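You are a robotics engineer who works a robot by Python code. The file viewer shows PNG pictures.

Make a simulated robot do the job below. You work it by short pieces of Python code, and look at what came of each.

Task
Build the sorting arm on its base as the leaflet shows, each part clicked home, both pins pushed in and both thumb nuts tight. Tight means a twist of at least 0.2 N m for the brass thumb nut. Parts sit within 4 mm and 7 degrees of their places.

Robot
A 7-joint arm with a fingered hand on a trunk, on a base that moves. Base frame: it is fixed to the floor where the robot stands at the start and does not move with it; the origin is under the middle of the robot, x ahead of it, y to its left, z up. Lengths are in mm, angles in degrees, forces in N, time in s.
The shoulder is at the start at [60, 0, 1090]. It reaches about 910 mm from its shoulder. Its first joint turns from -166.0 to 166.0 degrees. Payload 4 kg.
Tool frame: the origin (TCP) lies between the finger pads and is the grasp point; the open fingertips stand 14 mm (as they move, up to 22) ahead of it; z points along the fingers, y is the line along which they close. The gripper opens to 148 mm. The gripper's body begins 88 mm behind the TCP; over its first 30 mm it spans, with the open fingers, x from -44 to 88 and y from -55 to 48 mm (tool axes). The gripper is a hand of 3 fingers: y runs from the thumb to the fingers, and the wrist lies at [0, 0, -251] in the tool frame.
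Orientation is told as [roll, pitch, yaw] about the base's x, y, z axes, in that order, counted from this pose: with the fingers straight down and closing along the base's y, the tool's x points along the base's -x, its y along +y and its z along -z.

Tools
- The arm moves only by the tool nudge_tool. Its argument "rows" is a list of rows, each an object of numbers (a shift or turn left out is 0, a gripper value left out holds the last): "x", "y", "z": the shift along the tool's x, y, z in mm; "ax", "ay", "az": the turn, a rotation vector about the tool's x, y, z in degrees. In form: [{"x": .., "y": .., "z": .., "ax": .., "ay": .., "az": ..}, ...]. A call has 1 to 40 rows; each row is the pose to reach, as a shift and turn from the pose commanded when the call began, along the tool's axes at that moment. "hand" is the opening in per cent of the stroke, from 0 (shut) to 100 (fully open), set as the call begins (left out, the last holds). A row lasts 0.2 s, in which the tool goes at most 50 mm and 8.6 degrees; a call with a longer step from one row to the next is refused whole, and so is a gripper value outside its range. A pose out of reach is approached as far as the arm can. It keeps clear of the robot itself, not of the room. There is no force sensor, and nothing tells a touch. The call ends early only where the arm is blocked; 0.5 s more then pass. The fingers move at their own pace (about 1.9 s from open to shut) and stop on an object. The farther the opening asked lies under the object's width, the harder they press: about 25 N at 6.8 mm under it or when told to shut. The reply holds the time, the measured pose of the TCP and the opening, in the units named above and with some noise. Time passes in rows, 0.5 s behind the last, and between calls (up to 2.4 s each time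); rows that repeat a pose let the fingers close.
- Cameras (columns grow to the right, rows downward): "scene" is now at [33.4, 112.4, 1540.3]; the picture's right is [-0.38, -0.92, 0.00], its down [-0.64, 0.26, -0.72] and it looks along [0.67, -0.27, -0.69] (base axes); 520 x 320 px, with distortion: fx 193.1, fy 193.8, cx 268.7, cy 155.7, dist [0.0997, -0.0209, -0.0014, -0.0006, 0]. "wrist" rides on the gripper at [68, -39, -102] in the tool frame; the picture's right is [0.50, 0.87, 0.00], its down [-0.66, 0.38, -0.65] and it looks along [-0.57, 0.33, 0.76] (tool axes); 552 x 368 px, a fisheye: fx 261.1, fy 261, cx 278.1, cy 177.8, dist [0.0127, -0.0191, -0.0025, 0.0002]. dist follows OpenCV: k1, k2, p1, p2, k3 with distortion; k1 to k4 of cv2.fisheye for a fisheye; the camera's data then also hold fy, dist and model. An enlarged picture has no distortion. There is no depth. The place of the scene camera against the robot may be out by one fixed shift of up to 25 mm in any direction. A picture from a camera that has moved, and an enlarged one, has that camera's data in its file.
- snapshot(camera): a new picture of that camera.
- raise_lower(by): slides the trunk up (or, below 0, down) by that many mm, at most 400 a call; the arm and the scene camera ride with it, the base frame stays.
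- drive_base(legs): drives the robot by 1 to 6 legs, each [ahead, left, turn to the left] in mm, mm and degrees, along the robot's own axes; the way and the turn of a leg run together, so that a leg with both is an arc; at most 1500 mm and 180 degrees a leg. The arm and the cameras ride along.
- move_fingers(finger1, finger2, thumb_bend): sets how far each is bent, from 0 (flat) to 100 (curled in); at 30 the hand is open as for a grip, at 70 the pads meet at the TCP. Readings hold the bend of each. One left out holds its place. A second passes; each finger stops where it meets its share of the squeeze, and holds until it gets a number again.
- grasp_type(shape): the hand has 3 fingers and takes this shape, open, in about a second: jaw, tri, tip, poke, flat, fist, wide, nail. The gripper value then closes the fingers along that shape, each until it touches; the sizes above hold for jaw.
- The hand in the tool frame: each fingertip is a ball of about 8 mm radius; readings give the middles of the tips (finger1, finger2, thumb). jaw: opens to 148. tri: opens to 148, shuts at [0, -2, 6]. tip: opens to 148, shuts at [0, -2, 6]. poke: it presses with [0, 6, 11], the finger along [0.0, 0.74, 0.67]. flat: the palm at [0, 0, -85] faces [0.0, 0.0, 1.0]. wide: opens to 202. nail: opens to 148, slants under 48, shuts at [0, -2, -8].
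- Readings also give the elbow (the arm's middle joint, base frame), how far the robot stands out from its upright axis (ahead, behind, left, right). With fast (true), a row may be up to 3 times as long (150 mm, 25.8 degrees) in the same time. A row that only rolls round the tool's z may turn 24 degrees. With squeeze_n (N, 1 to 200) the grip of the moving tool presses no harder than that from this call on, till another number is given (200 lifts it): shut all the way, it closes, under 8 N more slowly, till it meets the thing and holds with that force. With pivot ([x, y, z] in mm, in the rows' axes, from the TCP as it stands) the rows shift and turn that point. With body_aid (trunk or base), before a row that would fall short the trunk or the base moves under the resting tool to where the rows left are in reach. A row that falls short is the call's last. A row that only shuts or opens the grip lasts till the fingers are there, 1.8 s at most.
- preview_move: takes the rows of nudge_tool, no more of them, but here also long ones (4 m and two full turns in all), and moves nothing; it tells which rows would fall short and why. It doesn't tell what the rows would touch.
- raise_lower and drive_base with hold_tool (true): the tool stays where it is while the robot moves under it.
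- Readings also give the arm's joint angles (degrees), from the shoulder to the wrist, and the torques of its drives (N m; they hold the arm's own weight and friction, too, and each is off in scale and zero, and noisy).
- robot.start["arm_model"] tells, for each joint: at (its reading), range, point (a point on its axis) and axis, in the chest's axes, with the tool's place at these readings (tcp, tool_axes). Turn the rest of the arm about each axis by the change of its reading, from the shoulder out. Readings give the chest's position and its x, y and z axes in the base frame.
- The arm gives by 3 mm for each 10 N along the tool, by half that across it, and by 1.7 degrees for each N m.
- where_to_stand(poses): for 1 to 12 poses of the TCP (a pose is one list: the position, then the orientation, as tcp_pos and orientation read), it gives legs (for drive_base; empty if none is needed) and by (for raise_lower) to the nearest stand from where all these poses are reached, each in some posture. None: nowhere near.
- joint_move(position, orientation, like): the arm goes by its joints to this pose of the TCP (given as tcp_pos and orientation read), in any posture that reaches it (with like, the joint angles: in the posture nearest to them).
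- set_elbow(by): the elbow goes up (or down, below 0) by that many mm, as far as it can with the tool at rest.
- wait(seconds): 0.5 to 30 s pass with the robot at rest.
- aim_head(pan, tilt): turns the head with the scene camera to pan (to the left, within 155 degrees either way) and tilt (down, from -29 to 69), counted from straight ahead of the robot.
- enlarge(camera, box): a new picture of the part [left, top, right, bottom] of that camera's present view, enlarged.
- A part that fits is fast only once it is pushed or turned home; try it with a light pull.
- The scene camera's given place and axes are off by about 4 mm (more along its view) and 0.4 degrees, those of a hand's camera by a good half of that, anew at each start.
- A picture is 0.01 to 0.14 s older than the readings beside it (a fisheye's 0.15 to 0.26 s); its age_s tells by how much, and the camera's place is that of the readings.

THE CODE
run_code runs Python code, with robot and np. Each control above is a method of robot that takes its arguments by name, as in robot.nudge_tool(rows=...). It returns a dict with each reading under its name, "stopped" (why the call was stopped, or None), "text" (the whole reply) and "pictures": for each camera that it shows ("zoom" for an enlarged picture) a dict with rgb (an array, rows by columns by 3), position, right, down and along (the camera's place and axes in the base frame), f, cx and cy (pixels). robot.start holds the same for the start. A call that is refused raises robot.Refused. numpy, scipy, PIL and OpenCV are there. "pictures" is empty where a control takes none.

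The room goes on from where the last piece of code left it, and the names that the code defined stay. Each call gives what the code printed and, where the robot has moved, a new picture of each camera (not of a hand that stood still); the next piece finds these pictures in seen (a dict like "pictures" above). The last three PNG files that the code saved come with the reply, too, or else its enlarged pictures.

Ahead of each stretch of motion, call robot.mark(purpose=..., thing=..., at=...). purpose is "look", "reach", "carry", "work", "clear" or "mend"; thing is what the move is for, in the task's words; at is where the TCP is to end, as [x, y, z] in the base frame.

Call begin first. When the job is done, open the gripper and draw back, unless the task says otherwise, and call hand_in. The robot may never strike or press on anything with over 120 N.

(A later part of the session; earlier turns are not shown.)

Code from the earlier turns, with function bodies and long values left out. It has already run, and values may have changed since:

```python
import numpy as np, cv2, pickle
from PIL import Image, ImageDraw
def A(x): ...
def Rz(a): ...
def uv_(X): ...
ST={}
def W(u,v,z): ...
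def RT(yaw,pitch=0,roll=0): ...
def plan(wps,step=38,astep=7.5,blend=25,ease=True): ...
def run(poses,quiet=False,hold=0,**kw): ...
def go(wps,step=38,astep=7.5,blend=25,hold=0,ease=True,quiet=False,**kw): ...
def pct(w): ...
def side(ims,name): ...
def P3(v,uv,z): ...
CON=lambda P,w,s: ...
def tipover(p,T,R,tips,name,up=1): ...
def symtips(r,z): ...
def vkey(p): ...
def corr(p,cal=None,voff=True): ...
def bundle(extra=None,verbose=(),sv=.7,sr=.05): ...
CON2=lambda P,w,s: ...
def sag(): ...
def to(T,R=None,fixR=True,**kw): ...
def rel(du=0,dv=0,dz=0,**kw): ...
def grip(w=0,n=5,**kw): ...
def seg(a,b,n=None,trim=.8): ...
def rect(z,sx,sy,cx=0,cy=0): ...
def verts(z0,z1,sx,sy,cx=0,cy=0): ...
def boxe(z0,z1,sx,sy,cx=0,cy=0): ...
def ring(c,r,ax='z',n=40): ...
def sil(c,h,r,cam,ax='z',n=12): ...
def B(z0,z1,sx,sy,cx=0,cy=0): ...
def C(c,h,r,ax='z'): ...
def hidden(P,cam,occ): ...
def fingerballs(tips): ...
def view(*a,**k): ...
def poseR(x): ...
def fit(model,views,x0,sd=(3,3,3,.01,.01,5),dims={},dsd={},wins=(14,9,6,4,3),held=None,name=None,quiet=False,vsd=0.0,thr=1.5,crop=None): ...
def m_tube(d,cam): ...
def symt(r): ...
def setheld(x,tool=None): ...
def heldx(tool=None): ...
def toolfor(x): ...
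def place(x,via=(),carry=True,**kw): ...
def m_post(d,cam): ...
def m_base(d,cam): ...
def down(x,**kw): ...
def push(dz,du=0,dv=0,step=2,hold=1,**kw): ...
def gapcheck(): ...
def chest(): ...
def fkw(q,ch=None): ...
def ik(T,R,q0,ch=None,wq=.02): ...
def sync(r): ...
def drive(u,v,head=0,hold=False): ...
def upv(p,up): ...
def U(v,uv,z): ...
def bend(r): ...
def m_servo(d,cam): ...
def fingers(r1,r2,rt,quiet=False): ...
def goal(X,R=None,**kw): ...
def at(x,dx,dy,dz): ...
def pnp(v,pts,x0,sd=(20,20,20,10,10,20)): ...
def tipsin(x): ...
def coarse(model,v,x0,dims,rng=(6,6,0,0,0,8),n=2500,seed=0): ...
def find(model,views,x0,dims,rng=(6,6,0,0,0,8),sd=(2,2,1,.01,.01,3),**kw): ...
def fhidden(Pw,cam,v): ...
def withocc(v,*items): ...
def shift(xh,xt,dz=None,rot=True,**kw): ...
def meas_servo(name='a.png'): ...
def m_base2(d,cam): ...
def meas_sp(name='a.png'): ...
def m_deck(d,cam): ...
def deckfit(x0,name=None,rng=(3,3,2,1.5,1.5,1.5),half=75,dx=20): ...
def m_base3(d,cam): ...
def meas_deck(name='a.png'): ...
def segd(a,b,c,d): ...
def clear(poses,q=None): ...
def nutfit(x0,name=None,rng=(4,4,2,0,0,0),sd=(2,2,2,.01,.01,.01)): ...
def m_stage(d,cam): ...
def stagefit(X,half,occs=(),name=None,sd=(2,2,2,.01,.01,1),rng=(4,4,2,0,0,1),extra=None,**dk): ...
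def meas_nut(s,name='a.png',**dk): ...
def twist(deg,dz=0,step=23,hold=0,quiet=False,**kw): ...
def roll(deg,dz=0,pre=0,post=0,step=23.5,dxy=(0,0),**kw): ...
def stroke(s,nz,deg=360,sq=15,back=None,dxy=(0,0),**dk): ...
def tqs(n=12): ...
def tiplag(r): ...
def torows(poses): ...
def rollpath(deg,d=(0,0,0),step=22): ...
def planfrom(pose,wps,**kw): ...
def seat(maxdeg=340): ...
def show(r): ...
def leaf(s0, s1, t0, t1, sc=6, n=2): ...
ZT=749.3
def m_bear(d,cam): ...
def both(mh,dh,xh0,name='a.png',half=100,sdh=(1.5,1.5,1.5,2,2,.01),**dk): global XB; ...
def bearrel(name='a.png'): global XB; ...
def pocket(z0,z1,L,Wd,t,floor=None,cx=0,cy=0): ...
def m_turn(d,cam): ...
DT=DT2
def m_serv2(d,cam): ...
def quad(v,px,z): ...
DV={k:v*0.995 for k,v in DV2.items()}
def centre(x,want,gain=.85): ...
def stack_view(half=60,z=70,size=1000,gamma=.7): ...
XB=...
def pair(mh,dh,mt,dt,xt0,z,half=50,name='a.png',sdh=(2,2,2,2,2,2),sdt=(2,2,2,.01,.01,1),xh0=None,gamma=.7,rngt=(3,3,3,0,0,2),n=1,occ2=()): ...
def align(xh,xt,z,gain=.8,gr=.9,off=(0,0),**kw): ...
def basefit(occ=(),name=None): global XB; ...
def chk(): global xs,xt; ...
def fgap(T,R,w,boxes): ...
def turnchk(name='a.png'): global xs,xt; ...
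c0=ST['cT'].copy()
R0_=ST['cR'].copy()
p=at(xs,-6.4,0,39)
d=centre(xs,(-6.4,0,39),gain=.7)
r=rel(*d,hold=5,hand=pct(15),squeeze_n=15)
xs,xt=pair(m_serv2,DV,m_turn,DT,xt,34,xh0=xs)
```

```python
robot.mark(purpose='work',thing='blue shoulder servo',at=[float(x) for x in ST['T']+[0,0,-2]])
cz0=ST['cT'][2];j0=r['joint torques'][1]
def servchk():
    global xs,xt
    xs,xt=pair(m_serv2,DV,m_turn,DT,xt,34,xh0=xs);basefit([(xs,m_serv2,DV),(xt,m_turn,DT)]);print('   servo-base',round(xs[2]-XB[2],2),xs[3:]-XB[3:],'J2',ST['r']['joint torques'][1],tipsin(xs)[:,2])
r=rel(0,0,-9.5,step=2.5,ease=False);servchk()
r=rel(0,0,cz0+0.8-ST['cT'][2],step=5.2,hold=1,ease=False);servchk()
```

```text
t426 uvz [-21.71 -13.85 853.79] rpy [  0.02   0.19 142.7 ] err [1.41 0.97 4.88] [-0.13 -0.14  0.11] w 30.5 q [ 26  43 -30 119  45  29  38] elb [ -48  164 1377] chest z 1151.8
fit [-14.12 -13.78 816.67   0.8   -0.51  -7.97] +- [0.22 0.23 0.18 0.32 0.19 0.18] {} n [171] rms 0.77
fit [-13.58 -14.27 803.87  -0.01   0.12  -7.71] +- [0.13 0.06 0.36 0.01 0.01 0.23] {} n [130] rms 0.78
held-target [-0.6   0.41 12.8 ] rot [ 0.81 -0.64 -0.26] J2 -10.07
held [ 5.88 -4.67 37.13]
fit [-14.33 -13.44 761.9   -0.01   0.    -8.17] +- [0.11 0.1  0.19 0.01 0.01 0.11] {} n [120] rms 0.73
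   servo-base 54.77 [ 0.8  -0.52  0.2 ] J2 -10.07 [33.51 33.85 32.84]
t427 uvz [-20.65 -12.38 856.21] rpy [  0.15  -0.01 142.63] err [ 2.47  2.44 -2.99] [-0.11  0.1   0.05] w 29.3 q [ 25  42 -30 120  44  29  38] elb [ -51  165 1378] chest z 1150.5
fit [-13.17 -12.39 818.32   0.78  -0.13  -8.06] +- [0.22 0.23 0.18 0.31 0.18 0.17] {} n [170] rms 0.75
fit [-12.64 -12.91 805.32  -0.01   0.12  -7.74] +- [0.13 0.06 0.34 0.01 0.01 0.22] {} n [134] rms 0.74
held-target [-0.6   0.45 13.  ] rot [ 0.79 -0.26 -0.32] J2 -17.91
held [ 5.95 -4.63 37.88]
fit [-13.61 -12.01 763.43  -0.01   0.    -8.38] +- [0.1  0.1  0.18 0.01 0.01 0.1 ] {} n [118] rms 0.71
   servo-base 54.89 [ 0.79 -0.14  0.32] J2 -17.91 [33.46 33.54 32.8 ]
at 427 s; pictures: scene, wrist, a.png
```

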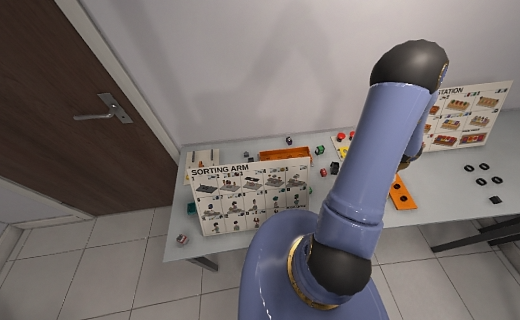

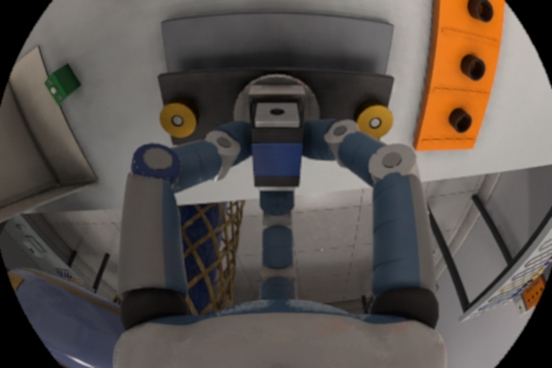

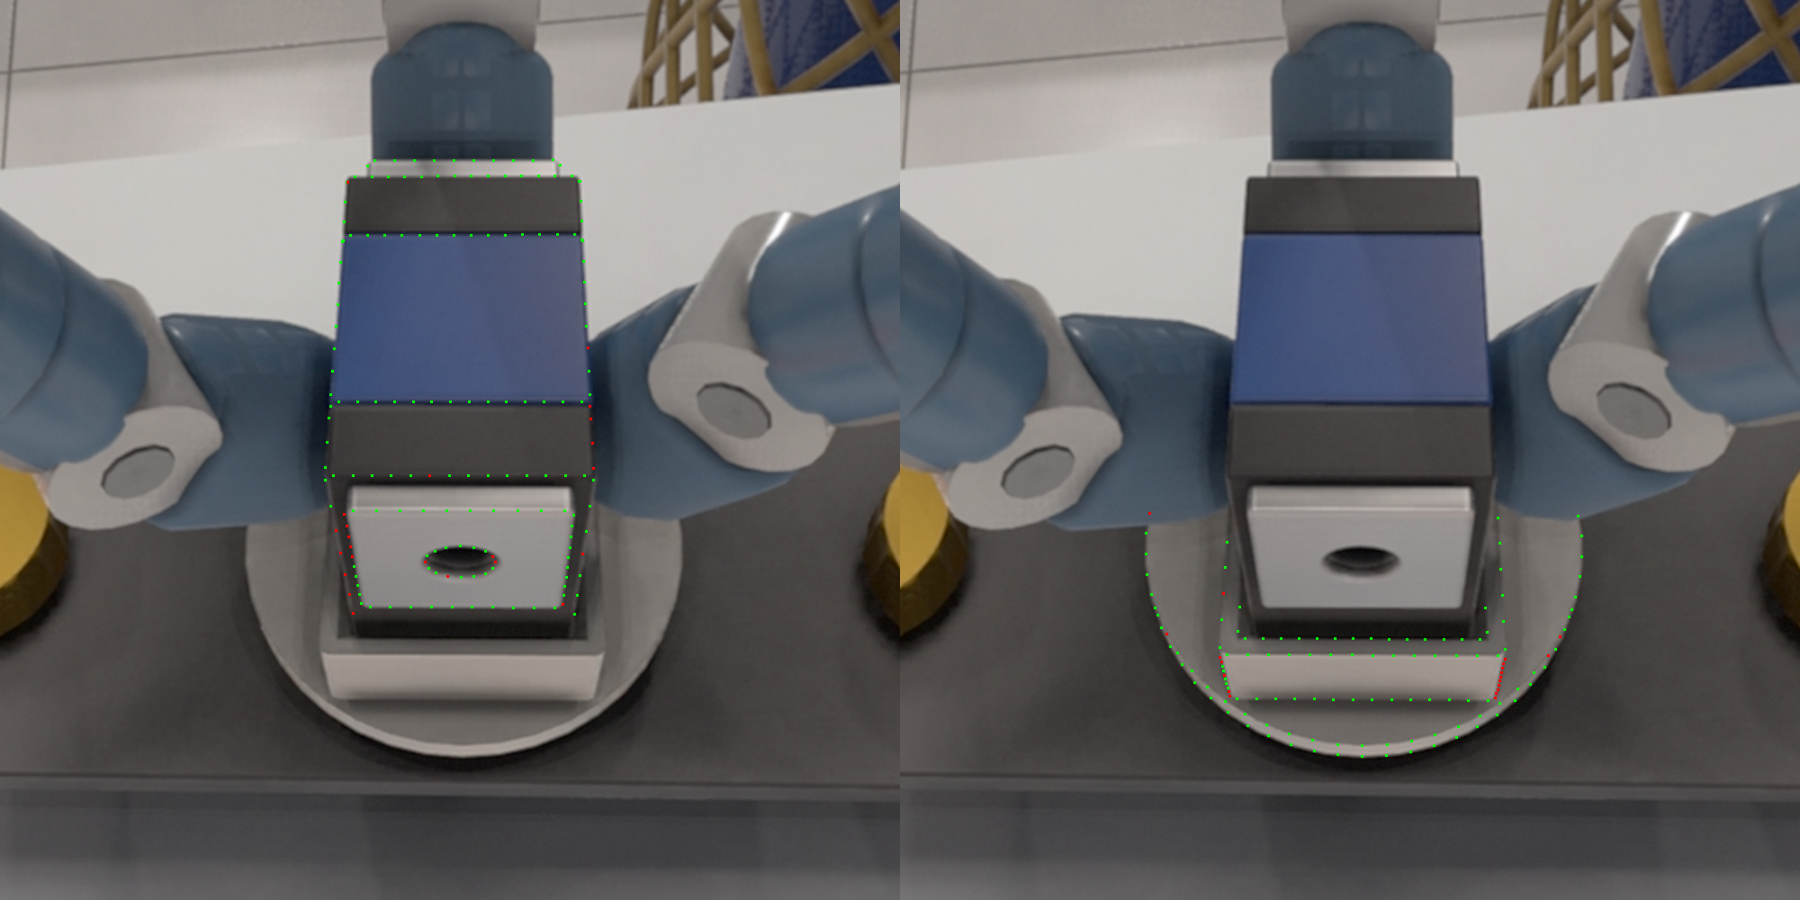

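```python
import re
src=''
for i in range(28):
    try: src+=f'\n#--lib{i}\n'+open(f'lib{i}.py').read()
    except Exception as e: print(e)
def getsrc(n):
    ms=list(re.finditer(r'^def '+n+r'\(.*?(?=^\S)',src+'\n#',re.S|re.M))
    return ms[-1].group(0) if ms else '# none '+n
for n in ['go','plan','run','rel','goal','grip','RT','view','find','at','setheld','heldx','toolfor','shift','tipsin','clear','withocc','m_servo','m_tube','seg','rect','boxe','ring','sil','verts','B','C','fingerballs']:
    print(getsrc(n))
```

```text
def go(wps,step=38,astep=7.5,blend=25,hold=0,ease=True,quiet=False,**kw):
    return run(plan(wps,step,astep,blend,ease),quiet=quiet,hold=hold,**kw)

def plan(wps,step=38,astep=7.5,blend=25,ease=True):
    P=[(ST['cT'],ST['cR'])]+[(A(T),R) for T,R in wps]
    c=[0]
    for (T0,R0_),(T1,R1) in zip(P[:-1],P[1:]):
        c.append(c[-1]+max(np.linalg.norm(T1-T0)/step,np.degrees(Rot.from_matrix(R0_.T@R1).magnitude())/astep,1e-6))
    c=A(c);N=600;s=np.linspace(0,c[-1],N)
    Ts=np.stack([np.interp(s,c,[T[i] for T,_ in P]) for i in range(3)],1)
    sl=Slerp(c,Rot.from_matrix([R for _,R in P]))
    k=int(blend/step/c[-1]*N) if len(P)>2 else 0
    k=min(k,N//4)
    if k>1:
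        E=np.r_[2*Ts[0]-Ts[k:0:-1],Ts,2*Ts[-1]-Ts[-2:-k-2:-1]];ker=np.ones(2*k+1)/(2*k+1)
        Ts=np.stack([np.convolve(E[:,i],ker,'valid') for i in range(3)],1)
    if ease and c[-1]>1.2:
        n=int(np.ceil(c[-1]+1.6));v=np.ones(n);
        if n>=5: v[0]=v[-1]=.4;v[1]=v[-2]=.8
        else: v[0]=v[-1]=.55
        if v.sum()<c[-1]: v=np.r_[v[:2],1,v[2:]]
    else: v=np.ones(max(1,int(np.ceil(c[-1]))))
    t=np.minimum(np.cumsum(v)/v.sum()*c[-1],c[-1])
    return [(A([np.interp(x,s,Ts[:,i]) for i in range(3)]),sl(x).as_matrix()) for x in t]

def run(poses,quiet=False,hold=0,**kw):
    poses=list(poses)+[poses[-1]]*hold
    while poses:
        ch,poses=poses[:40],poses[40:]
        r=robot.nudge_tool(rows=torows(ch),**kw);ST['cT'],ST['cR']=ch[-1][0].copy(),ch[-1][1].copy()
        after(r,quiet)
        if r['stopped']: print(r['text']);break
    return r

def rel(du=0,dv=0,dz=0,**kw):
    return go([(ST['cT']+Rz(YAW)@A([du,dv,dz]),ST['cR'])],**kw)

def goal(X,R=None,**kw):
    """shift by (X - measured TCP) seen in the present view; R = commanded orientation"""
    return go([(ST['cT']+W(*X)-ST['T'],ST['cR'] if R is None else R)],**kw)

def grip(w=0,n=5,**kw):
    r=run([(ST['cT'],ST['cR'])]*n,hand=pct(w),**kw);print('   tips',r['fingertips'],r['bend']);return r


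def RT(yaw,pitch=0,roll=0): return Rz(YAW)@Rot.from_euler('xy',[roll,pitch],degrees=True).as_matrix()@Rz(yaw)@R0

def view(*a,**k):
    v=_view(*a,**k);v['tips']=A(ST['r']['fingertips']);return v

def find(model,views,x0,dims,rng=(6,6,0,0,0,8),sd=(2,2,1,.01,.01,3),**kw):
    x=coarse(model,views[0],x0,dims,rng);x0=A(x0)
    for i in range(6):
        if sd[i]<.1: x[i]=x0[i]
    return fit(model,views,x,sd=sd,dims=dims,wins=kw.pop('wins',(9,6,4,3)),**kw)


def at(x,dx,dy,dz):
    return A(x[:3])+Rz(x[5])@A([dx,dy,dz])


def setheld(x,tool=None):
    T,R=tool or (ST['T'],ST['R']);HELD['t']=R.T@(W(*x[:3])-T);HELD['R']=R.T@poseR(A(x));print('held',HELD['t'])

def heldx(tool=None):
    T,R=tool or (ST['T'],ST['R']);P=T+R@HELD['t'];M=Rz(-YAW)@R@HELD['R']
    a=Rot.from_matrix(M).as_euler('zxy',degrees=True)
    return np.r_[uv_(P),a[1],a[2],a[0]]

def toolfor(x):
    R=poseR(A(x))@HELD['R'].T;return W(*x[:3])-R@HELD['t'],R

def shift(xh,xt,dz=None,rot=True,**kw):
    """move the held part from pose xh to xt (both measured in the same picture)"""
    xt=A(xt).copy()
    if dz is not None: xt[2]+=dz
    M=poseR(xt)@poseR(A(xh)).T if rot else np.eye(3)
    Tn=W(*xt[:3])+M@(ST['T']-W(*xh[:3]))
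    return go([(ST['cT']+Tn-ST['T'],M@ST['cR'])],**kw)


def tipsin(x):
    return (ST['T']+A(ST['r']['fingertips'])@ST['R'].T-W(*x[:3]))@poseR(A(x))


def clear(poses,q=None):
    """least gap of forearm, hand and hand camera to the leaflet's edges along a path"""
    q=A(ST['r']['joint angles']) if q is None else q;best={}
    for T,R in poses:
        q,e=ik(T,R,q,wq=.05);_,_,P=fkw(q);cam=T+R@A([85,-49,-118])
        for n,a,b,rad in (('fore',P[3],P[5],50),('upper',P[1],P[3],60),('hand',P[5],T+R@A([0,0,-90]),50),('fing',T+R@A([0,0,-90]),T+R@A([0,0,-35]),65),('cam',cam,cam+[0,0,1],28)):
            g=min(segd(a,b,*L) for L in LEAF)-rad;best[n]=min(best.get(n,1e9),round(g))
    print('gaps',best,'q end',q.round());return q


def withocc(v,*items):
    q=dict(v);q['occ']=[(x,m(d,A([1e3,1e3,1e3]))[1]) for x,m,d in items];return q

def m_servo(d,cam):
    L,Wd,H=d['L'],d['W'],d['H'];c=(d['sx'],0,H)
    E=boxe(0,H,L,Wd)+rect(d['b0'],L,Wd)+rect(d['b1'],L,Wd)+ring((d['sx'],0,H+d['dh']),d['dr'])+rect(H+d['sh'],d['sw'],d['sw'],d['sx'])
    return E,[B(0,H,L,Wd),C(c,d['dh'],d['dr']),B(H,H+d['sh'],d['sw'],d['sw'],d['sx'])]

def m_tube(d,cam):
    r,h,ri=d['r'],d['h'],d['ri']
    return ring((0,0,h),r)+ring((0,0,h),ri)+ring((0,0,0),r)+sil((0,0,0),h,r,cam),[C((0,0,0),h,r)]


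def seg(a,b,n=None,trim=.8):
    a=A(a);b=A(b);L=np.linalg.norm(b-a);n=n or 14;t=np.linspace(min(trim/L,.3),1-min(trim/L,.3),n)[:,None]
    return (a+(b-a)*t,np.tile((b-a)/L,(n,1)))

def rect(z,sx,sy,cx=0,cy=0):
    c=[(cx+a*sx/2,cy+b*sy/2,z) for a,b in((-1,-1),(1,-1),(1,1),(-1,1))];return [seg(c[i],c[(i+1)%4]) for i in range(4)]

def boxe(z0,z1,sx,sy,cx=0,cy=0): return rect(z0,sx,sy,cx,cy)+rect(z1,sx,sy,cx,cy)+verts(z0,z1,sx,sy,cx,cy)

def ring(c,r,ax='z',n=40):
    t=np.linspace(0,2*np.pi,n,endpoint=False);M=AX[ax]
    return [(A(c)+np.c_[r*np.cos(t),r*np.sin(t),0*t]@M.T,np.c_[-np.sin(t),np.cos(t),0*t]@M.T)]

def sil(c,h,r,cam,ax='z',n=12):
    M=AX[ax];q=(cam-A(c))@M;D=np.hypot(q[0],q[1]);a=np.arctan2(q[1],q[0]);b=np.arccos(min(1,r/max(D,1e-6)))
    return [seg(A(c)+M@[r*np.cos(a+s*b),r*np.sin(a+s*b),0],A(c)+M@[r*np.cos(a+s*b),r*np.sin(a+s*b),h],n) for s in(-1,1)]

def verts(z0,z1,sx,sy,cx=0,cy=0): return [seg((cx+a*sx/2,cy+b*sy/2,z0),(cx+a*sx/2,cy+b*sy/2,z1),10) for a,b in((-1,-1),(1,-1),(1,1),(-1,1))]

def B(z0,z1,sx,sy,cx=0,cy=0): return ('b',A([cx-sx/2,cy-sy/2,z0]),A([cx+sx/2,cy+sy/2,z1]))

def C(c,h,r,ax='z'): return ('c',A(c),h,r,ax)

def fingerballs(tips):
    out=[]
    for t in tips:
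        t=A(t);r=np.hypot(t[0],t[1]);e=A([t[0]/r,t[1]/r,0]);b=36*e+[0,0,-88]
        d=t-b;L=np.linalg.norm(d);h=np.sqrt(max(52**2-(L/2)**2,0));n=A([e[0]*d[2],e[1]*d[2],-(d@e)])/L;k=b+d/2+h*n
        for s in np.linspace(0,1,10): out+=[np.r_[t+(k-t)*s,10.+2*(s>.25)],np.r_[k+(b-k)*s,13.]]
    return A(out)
at 427 s; pictures: none, as the robot has not moved
```

```python
print(getsrc('leaf'))
a=leaf(.21,.42,.38,.70,7); print(type(a))
b=leaf(.40,.61,.38,.70,7)
def toim(a): 
    return a if isinstance(a,Image.Image) else Image.fromarray(np.uint8(a))
side([toim(a),toim(b)],'a.png')
```

```text
# none leaf
<class 'PIL.Image.Image'>
at 427 s; pictures: a.png
```

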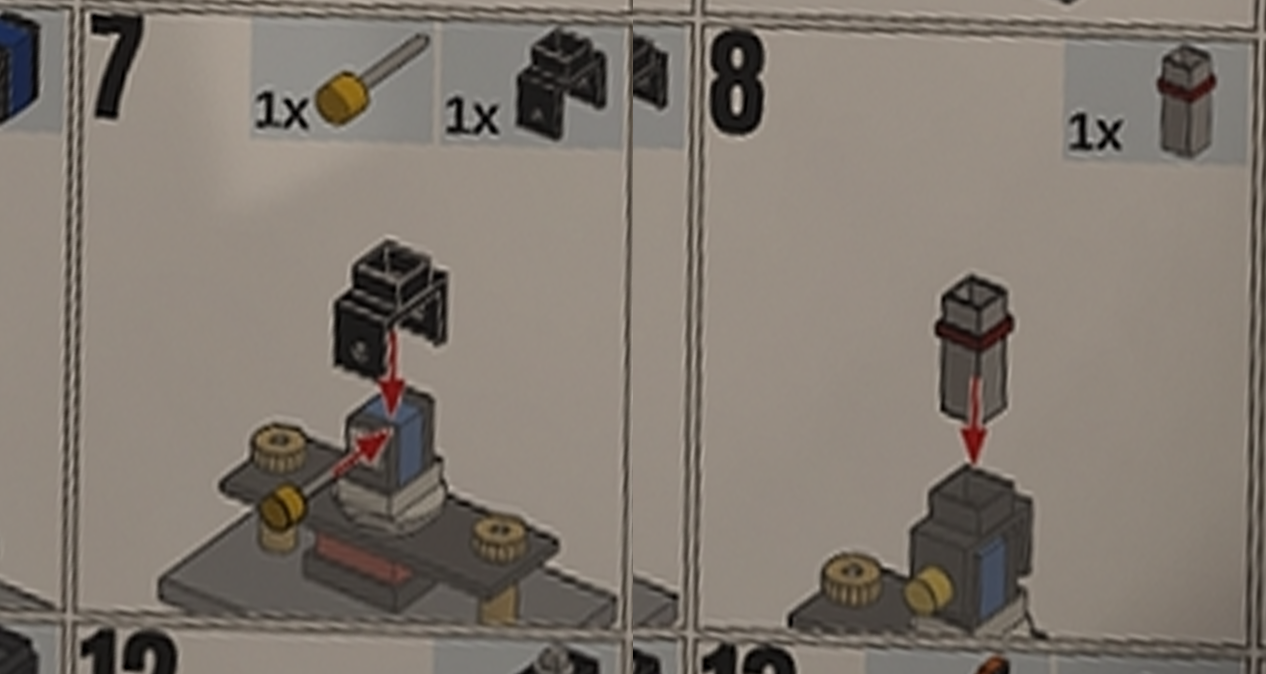

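```python
robot.mark(purpose='clear',thing='blue shoulder servo',at=list(W(-20,-12,895)))
c=ST['cT'].copy()
run([(c+[0,0,-3],ST['cR'])])
run([(c+[0,0,-3],ST['cR'])]*3,hand=pct(50),squeeze_n=15)
print(ST['r']['fingertips'],ST['r']['opening'] if 'opening' in ST['r'] else '')
wps=[(W(-20,-12,895),ST['cR']),(W(60,15,895),RT(185)),(W(130,42,850),RT(224))]
clear(plan(wps))
```

```text
t427 uvz [-20.85 -12.75 855.76] rpy [  0.13   0.03 142.65] err [ 2.27  2.08 -0.44] [-0.12  0.06  0.07] w 29.4 q [ 25  43 -30 120  44  29  38] elb [ -51  164 1378] chest z 1151.0
t429 uvz [-22.88 -13.86 858.01] rpy [  0.06   0.11 142.73] err [0.24 0.96 1.81] [-0.11 -0.05  0.14] w 50.1 q [ 26  43 -30 120  44  29  38] elb [ -50  165 1380] chest z 1150.9
[[28.0, 16.1, 6.0], [-28.2, 16.3, 6.1], [0.3, -33.1, 6.2]] 
gaps {'fore': 166, 'upper': 255, 'hand': 152, 'fing': 144, 'cam': 114} q end [ 20.  47. -15. 102.  20.  33.  -2.]
at 429 s; pictures: scene, wrist
```

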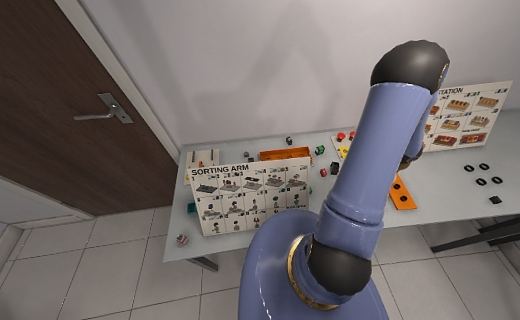

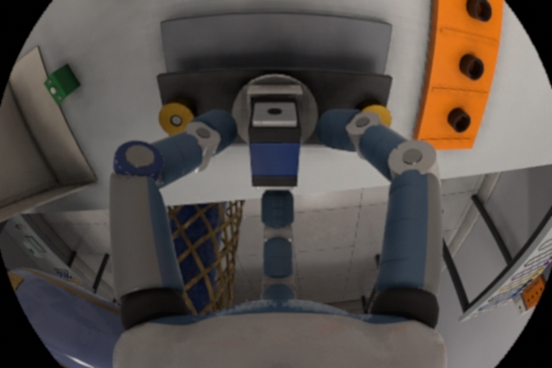

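```python
vs0=view(W(*at(xs,0,0,25)),50,size=900,gamma=.7)
xs,_=find(m_serv2,[vs0],xs,DV,rng=(3,3,3,0,0,2),sd=(2,2,2,.01,.01,1))
robot.mark(purpose='reach',thing='black bracket',at=list(W(130,42,800)))
go(wps,hand=pct(46),hold=1)
vk=view(W(130,42,775),45,size=1000,gamma=.5,n=2,name='a.png')
```

```text
fit [-15.37 -12.66 819.52   0.78  -0.13  -7.87] +- [0.12 0.04 0.18 0.01 0.01 0.15] {} n [172] rms 0.7
t432 uvz [131.13  42.91 851.07] rpy [   0.07    0.15 -136.22] err [1.13 0.91 1.07] [ 0.06 -0.16 -0.22] w 44.8 q [ 21  47 -14 102  20  33  -1] elb [ -19  184 1353] chest z 1150.9
at 432 s; pictures: scene, wrist, a.png
```

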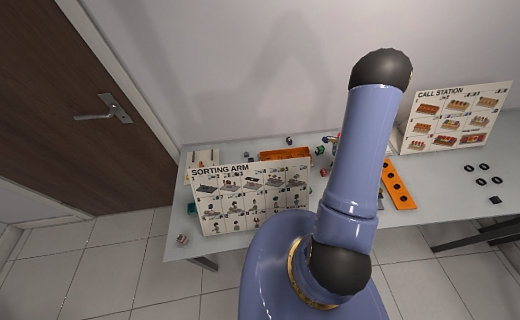

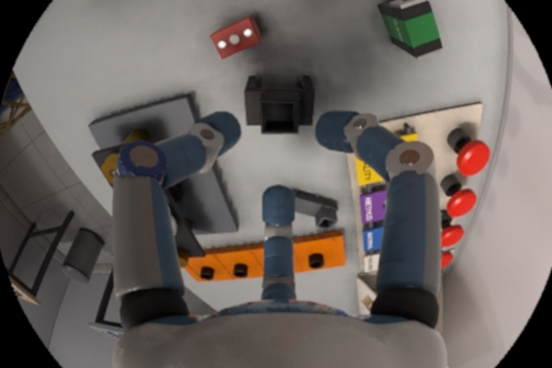

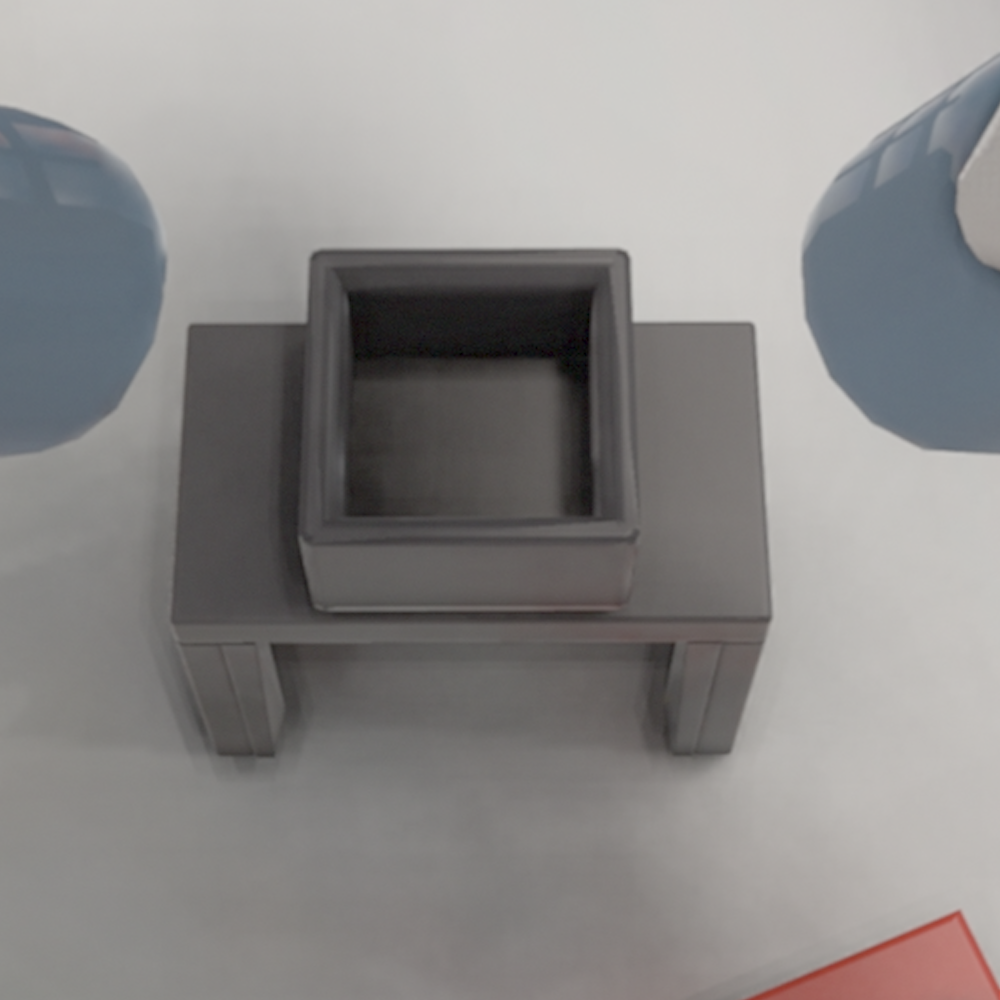

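```python
def m_brk(d,cam):
    L,Wd,H,tp,tl,tr,SL,SW,hs=[d[k] for k in('L','W','H','tp','tl','tr','SL','SW','hs')]
    E=rect(H,L,Wd)+verts(0,H,L,Wd)
    for s in(-1,1):
        E+=[seg((-L/2,s*Wd/2,H-tp),(L/2,s*Wd/2,H-tp))]
        E+=[seg((s*L/2,-Wd/2,0),(s*L/2,Wd/2,0))]
        for k in(-1,1):
            E+=[seg((k*(L/2-tl),s*Wd/2,0),(k*(L/2-tl),s*Wd/2,H-tp)),seg((k*(L/2-tl-tr),s*Wd/2,0),(k*(L/2-tl-tr),s*Wd/2,H-tp)),seg((k*L/2,s*Wd/2,0),(k*(L/2-tl-tr),s*Wd/2,0),6)]
    E+=rect(H+hs,SL,SW)+verts(H,H+hs,SL,SW)+rect(H,SL,SW)
    occ=[B(H-tp,H,L,Wd),B(H,H+hs,SL,SW)]+[B(0,H-tp,tl+tr,Wd,k*(L-tl-tr)/2) for k in(-1,1)]
    return E,occ
DK=dict(L=50,W=27.5,H=34,tp=4,tl=4,tr=3,SL=26.5,SW=26.5,hs=14)
xk,DK1=find(m_brk,[vk],[130,42,ZT,0,0,-16],DK,rng=(5,5,0,0,0,5),sd=(2,2,.01,.01,.01,3),dsd=dict(L=2,W=2,H=3,tp=1,tl=1,tr=1,SL=2,SW=2,hs=2),name='a.png',wins=(14,9,6,4,3))
```

```text
fit [132.81  42.96 749.3   -0.    -0.   -16.05] +- [0.04 0.14 0.01 0.01 0.01 0.11] {'L': 49.8, 'W': 27.84, 'H': 36.33, 'tp': 5.59, 'tl': 3.63, 'tr': 3.95, 'SL': 26.32, 'SW': 26.62, 'hs': 13.56} n [225] rms 0.58
at 432 s; pictures: a.png
```

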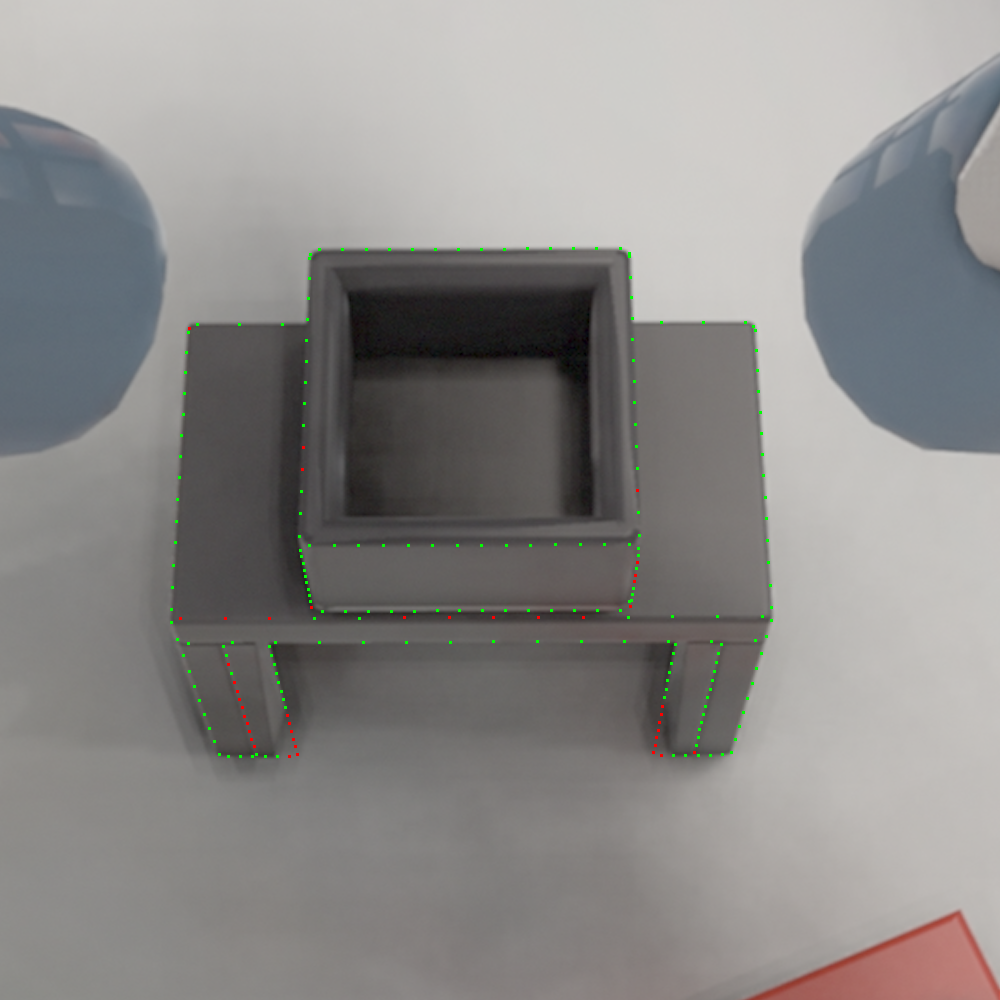

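```python
DK=dict(DK1);DK['tr']=2.3;DK['tl']=3.8
goal(at(xk,0,0.5,53.5),step=25,hold=1)
vk2=view(W(*at(xk,0,0,28)),45,size=1000,gamma=.5,n=2)
xk2,DK2=find(m_brk,[vk2],xk,DK,rng=(3,3,3,0,0,2),sd=(2,2,3,.01,.01,2),dsd=dict(W=1,H=2,tp=1,tr=1,SL=1,SW=1,hs=2),name='a.png')
print(tipsin(xk2))
```

```text
t433 uvz [132.78  41.92 801.7 ] rpy [  -0.03    0.15 -135.85] err [ 0.96 -0.61 -0.03] [ 0.12 -0.09  0.15] w 44.8 q [ 22  54 -12  99  21  29  -2] elb [   0  171 1322] chest z 1150.9
fit [130.12  41.38 747.39  -0.     0.   -16.61] +- [0.06 0.17 0.42 0.01 0.01 0.13] {'W': 27.87, 'H': 35.88, 'tp': 5.38, 'tr': 2.06, 'SL': 26.35, 'SW': 26.62, 'hs': 13.64} n [201] rms 0.7
[[ 29.    15.62  48.97]
 [  2.71 -29.49  48.73]
 [-25.27  16.55  48.23]]
at 433 s; pictures: scene, wrist, a.png
```

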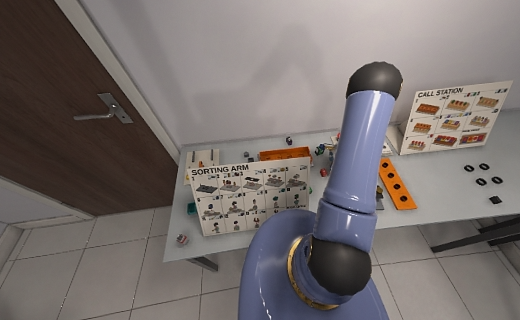

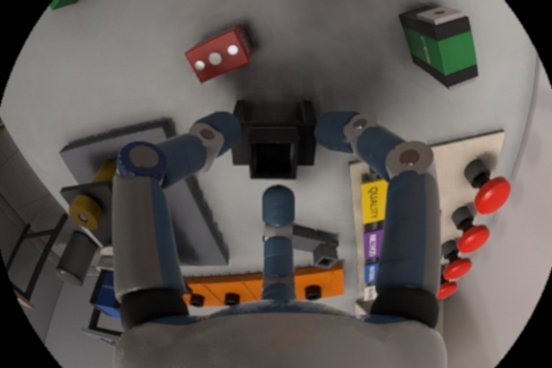

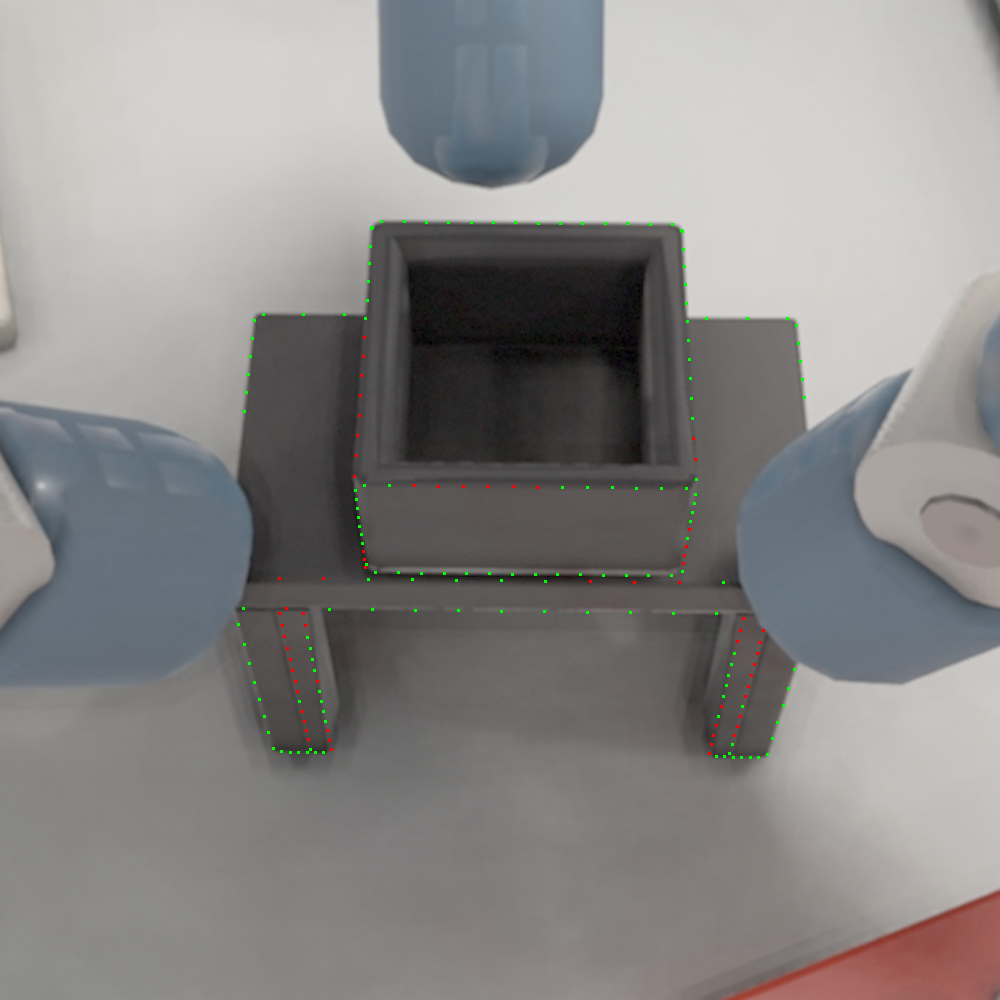

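```python
DK=dict(DK2);xk=xk2
d=centre(xk,(0,0.5,52.0),gain=.9)
rel(*d,step=4,hold=1)
grip(17,n=5,squeeze_n=14)
vk3=view(W(*at(xk,0,0,28)),45,size=1000,gamma=.5,n=2)
xk,_=find(m_brk,[vk3],xk,DK,rng=(3,3,3,0,0,2),sd=(2,2,3,1,1,2),name='a.png')
print(tipsin(xk));setheld(xk);print(ST['r']['joint torques'])
```

```text
tcp in part [ 2.4   1.27 54.31]
t434 uvz [130.74  43.55 799.1 ] rpy [   0.07    0.21 -135.83] err [ 1.18  1.07 -0.32] [ 0.09 -0.2   0.17] w 44.8 q [ 23  54 -12 100  21  28  -3] elb [  -1  169 1322] chest z 1150.9
t435 uvz [130.84  43.46 799.1 ] rpy [   0.07    0.21 -135.83] err [ 1.29  0.98 -0.32] [ 0.09 -0.2   0.17] w 32.4 q [ 23  54 -12 100  21  28  -3] elb [  -1  169 1322] chest z 1150.9
   tips [[19.3, 9.2, 3.7], [-20.5, 9.0, 3.9], [0.2, -17.1, 2.9]] [64.0, 63.0, 63.0]
fit [130.76  40.75 749.24  -0.84  -0.88 -18.65] +- [0.43 0.54 0.56 0.59 0.55 0.65] {} n [46] rms 0.76
[[ 17.11  15.15  46.07]
 [ -1.25 -20.16  45.75]
 [-14.99  10.16  47.33]]
held [-2.13  1.81 49.86]
[-0.3, -18.27, -0.67, -3.31, 0.0, -0.03, -0.01]
at 435 s; pictures: scene, wrist, a.png
```

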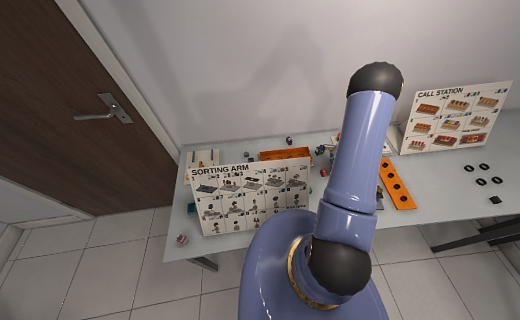

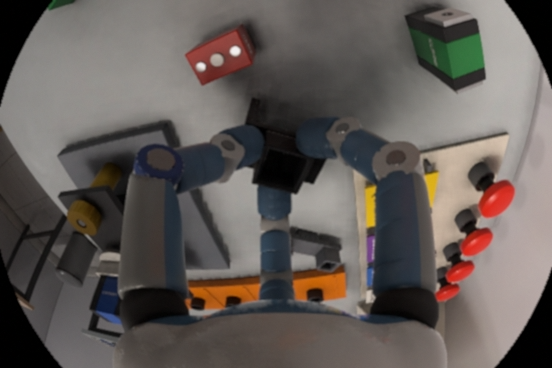

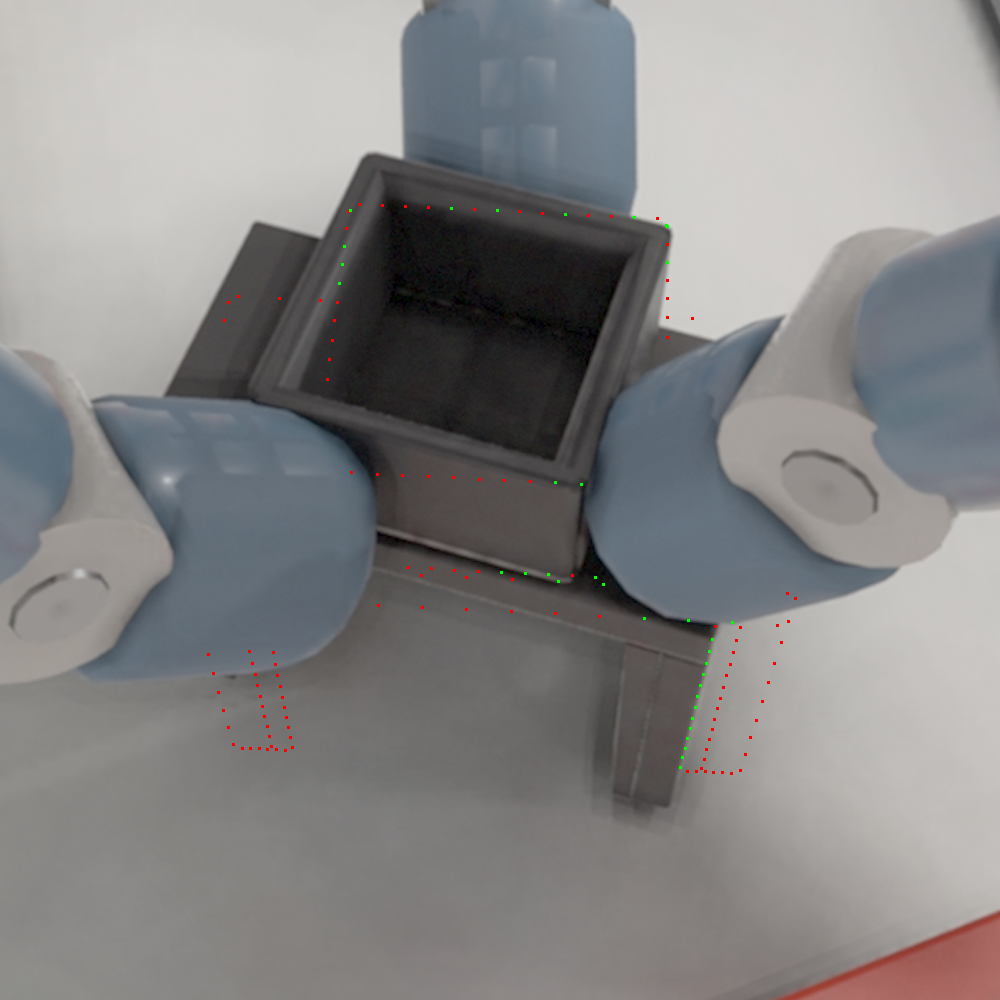

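```python
x0=A([131,42,749,0,0,-34.])
xk,_=find(m_brk,[vk3],x0,DK,rng=(5,5,2,0,0,6),sd=(3,3,3,3,3,3),name='a.png',wins=(14,9,6,4,3))
print(tipsin(xk));setheld(xk)
```

```text
fit [133.26  39.13 751.75  -1.13  -1.09 -33.38] +- [0.12 0.17 0.2  0.2  0.16 0.17] {} n [157] rms 0.81
[[  9.91  18.9   43.6 ]
 [  1.13 -19.92  43.25]
 [-19.86   5.9   45.01]]
held [-1.45  4.73 47.35]
at 435 s; pictures: a.png
```

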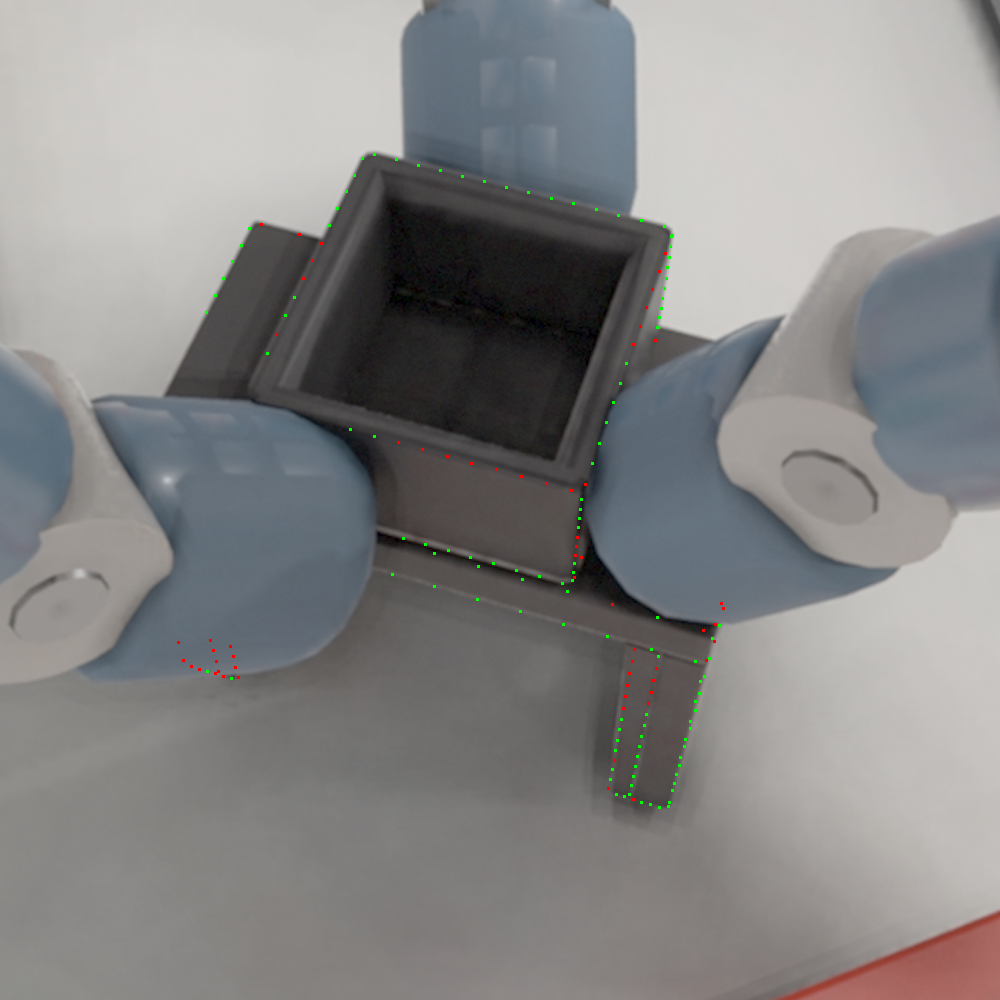

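```python
xs=A([-14.3,-12.6,818.3,0,0,-8.0])
tgt=np.r_[at(xs,0,0,52),0,0,xs[5]]
T,R=toolfor(tgt);print(uv_(T))
robot.mark(purpose='carry',thing='black bracket',at=list(T-[0,0,38]))
c=ST['cT']
go([(c+[0,0,30],ST['cR']),(W(95,28,925),RT(235)),(T+[0,0,10],R),(T,R)],step=32,hold=2)
xh,xs=pair(m_brk,DK,m_serv2,DV,xs,55,half=62,gamma=.55,n=2)
print(xh,xs,ST['r']['joint torques'])
```

```text
[-17.13 -10.18 917.76]
t438 uvz [-15.76  -9.98 917.8 ] rpy [  -1.22    0.08 -110.46] err [1.37 0.2  0.04] [-0.23 -0.21 -0.02] w 31.8 q [ 40  30 -11 119   9  33 -38] elb [-122  155 1423] chest z 1150.9
fit [-11.74 -12.67 870.61  -0.97  -0.21 -11.28] +- [0.1  0.22 0.22 0.27 0.14 0.19] {} n [136] rms 0.79
fit [-13.54 -13.13 820.15  -0.     0.    -7.72] +- [0.12 0.29 0.76 0.01 0.01 0.46] {} n [103] rms 0.77
held-target [ 1.72  0.69 50.46] rot [-0.97 -0.21 -3.56] J2 -13.47
held [-1.18  5.71 47.08]
[-11.74 -12.67 870.61  -0.97  -0.21 -11.28] [-13.54 -13.13 820.15  -0.     0.    -7.72] [-0.49, -13.47, -0.58, -4.07, -0.02, 0.07, 0.05]
at 438 s; pictures: scene, wrist, a.png
```

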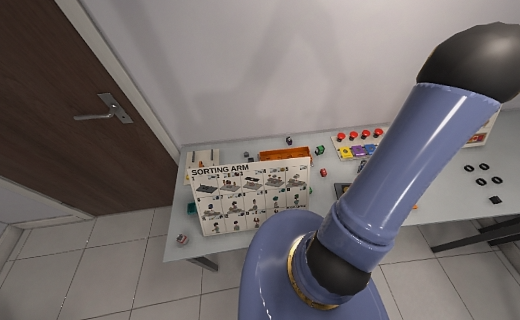

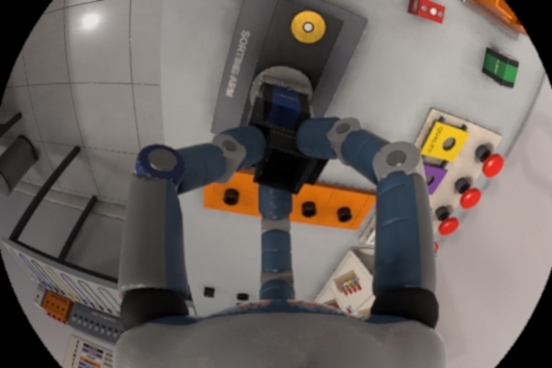

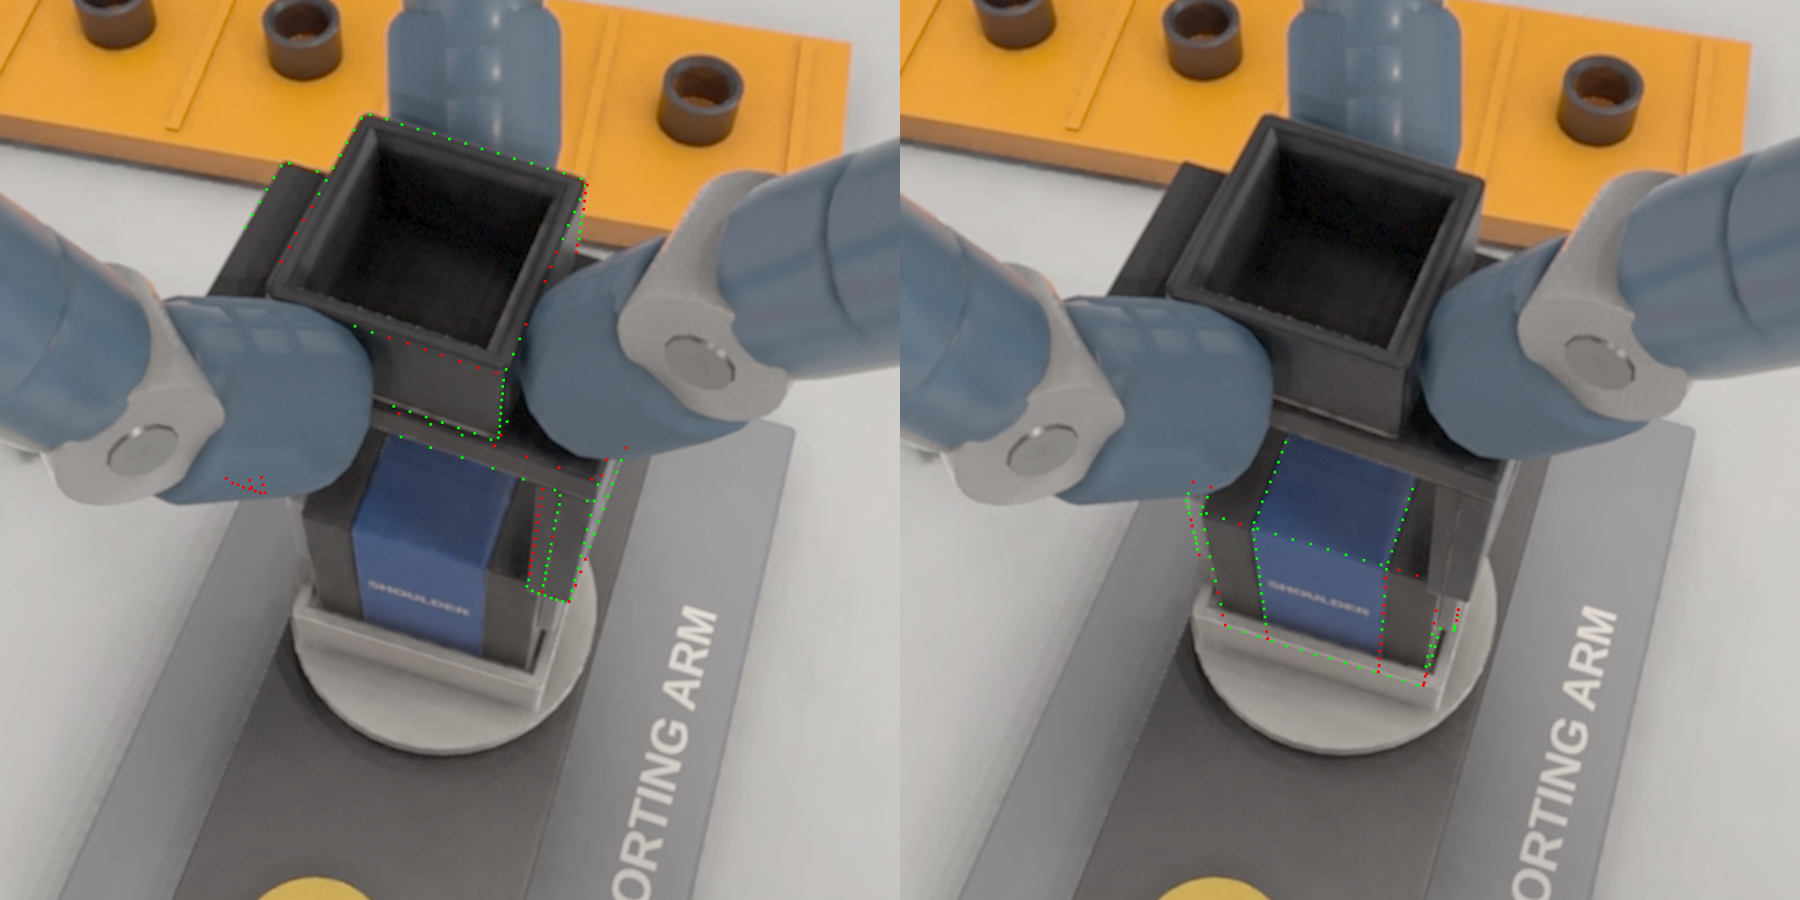

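```python
def comb(*items):
    """items: (model,dims,(dx,dy,dz)) -> one model"""
    def m(d,cam):
        E=[];O=[]
        for mm,dd,off in items:
            off=A(off);e,o=mm(dd,cam-off);E+=[(p+off,t) for p,t in e]
            for q in o:
                O.append(('b',q[1]+off,q[2]+off) if q[0]=='b' else ('c',q[1]+off,*q[2:]))
        return E,O
    return m
m_st=comb((m_serv2,DV,(0,0,0)),(m_turn,DT,(0,0,-13.6)))
b=ST['b']
xs2,_=find(m_st,[withocc(b,(xh,m_brk,DK))],xs,{},rng=(3,3,3,0,0,2),sd=(2,2,2,.01,.01,1),name='a.png')
print(Rz(-xs2[5])@(xh[:3]-xs2[:3]))
```

```text
fit [-13.53 -12.49 820.16   0.     0.    -7.55] +- [0.06 0.14 0.43 0.01 0.01 0.28] {} n [227] rms 0.77
[ 1.8   0.05 50.45]
at 438 s; pictures: a.png
```

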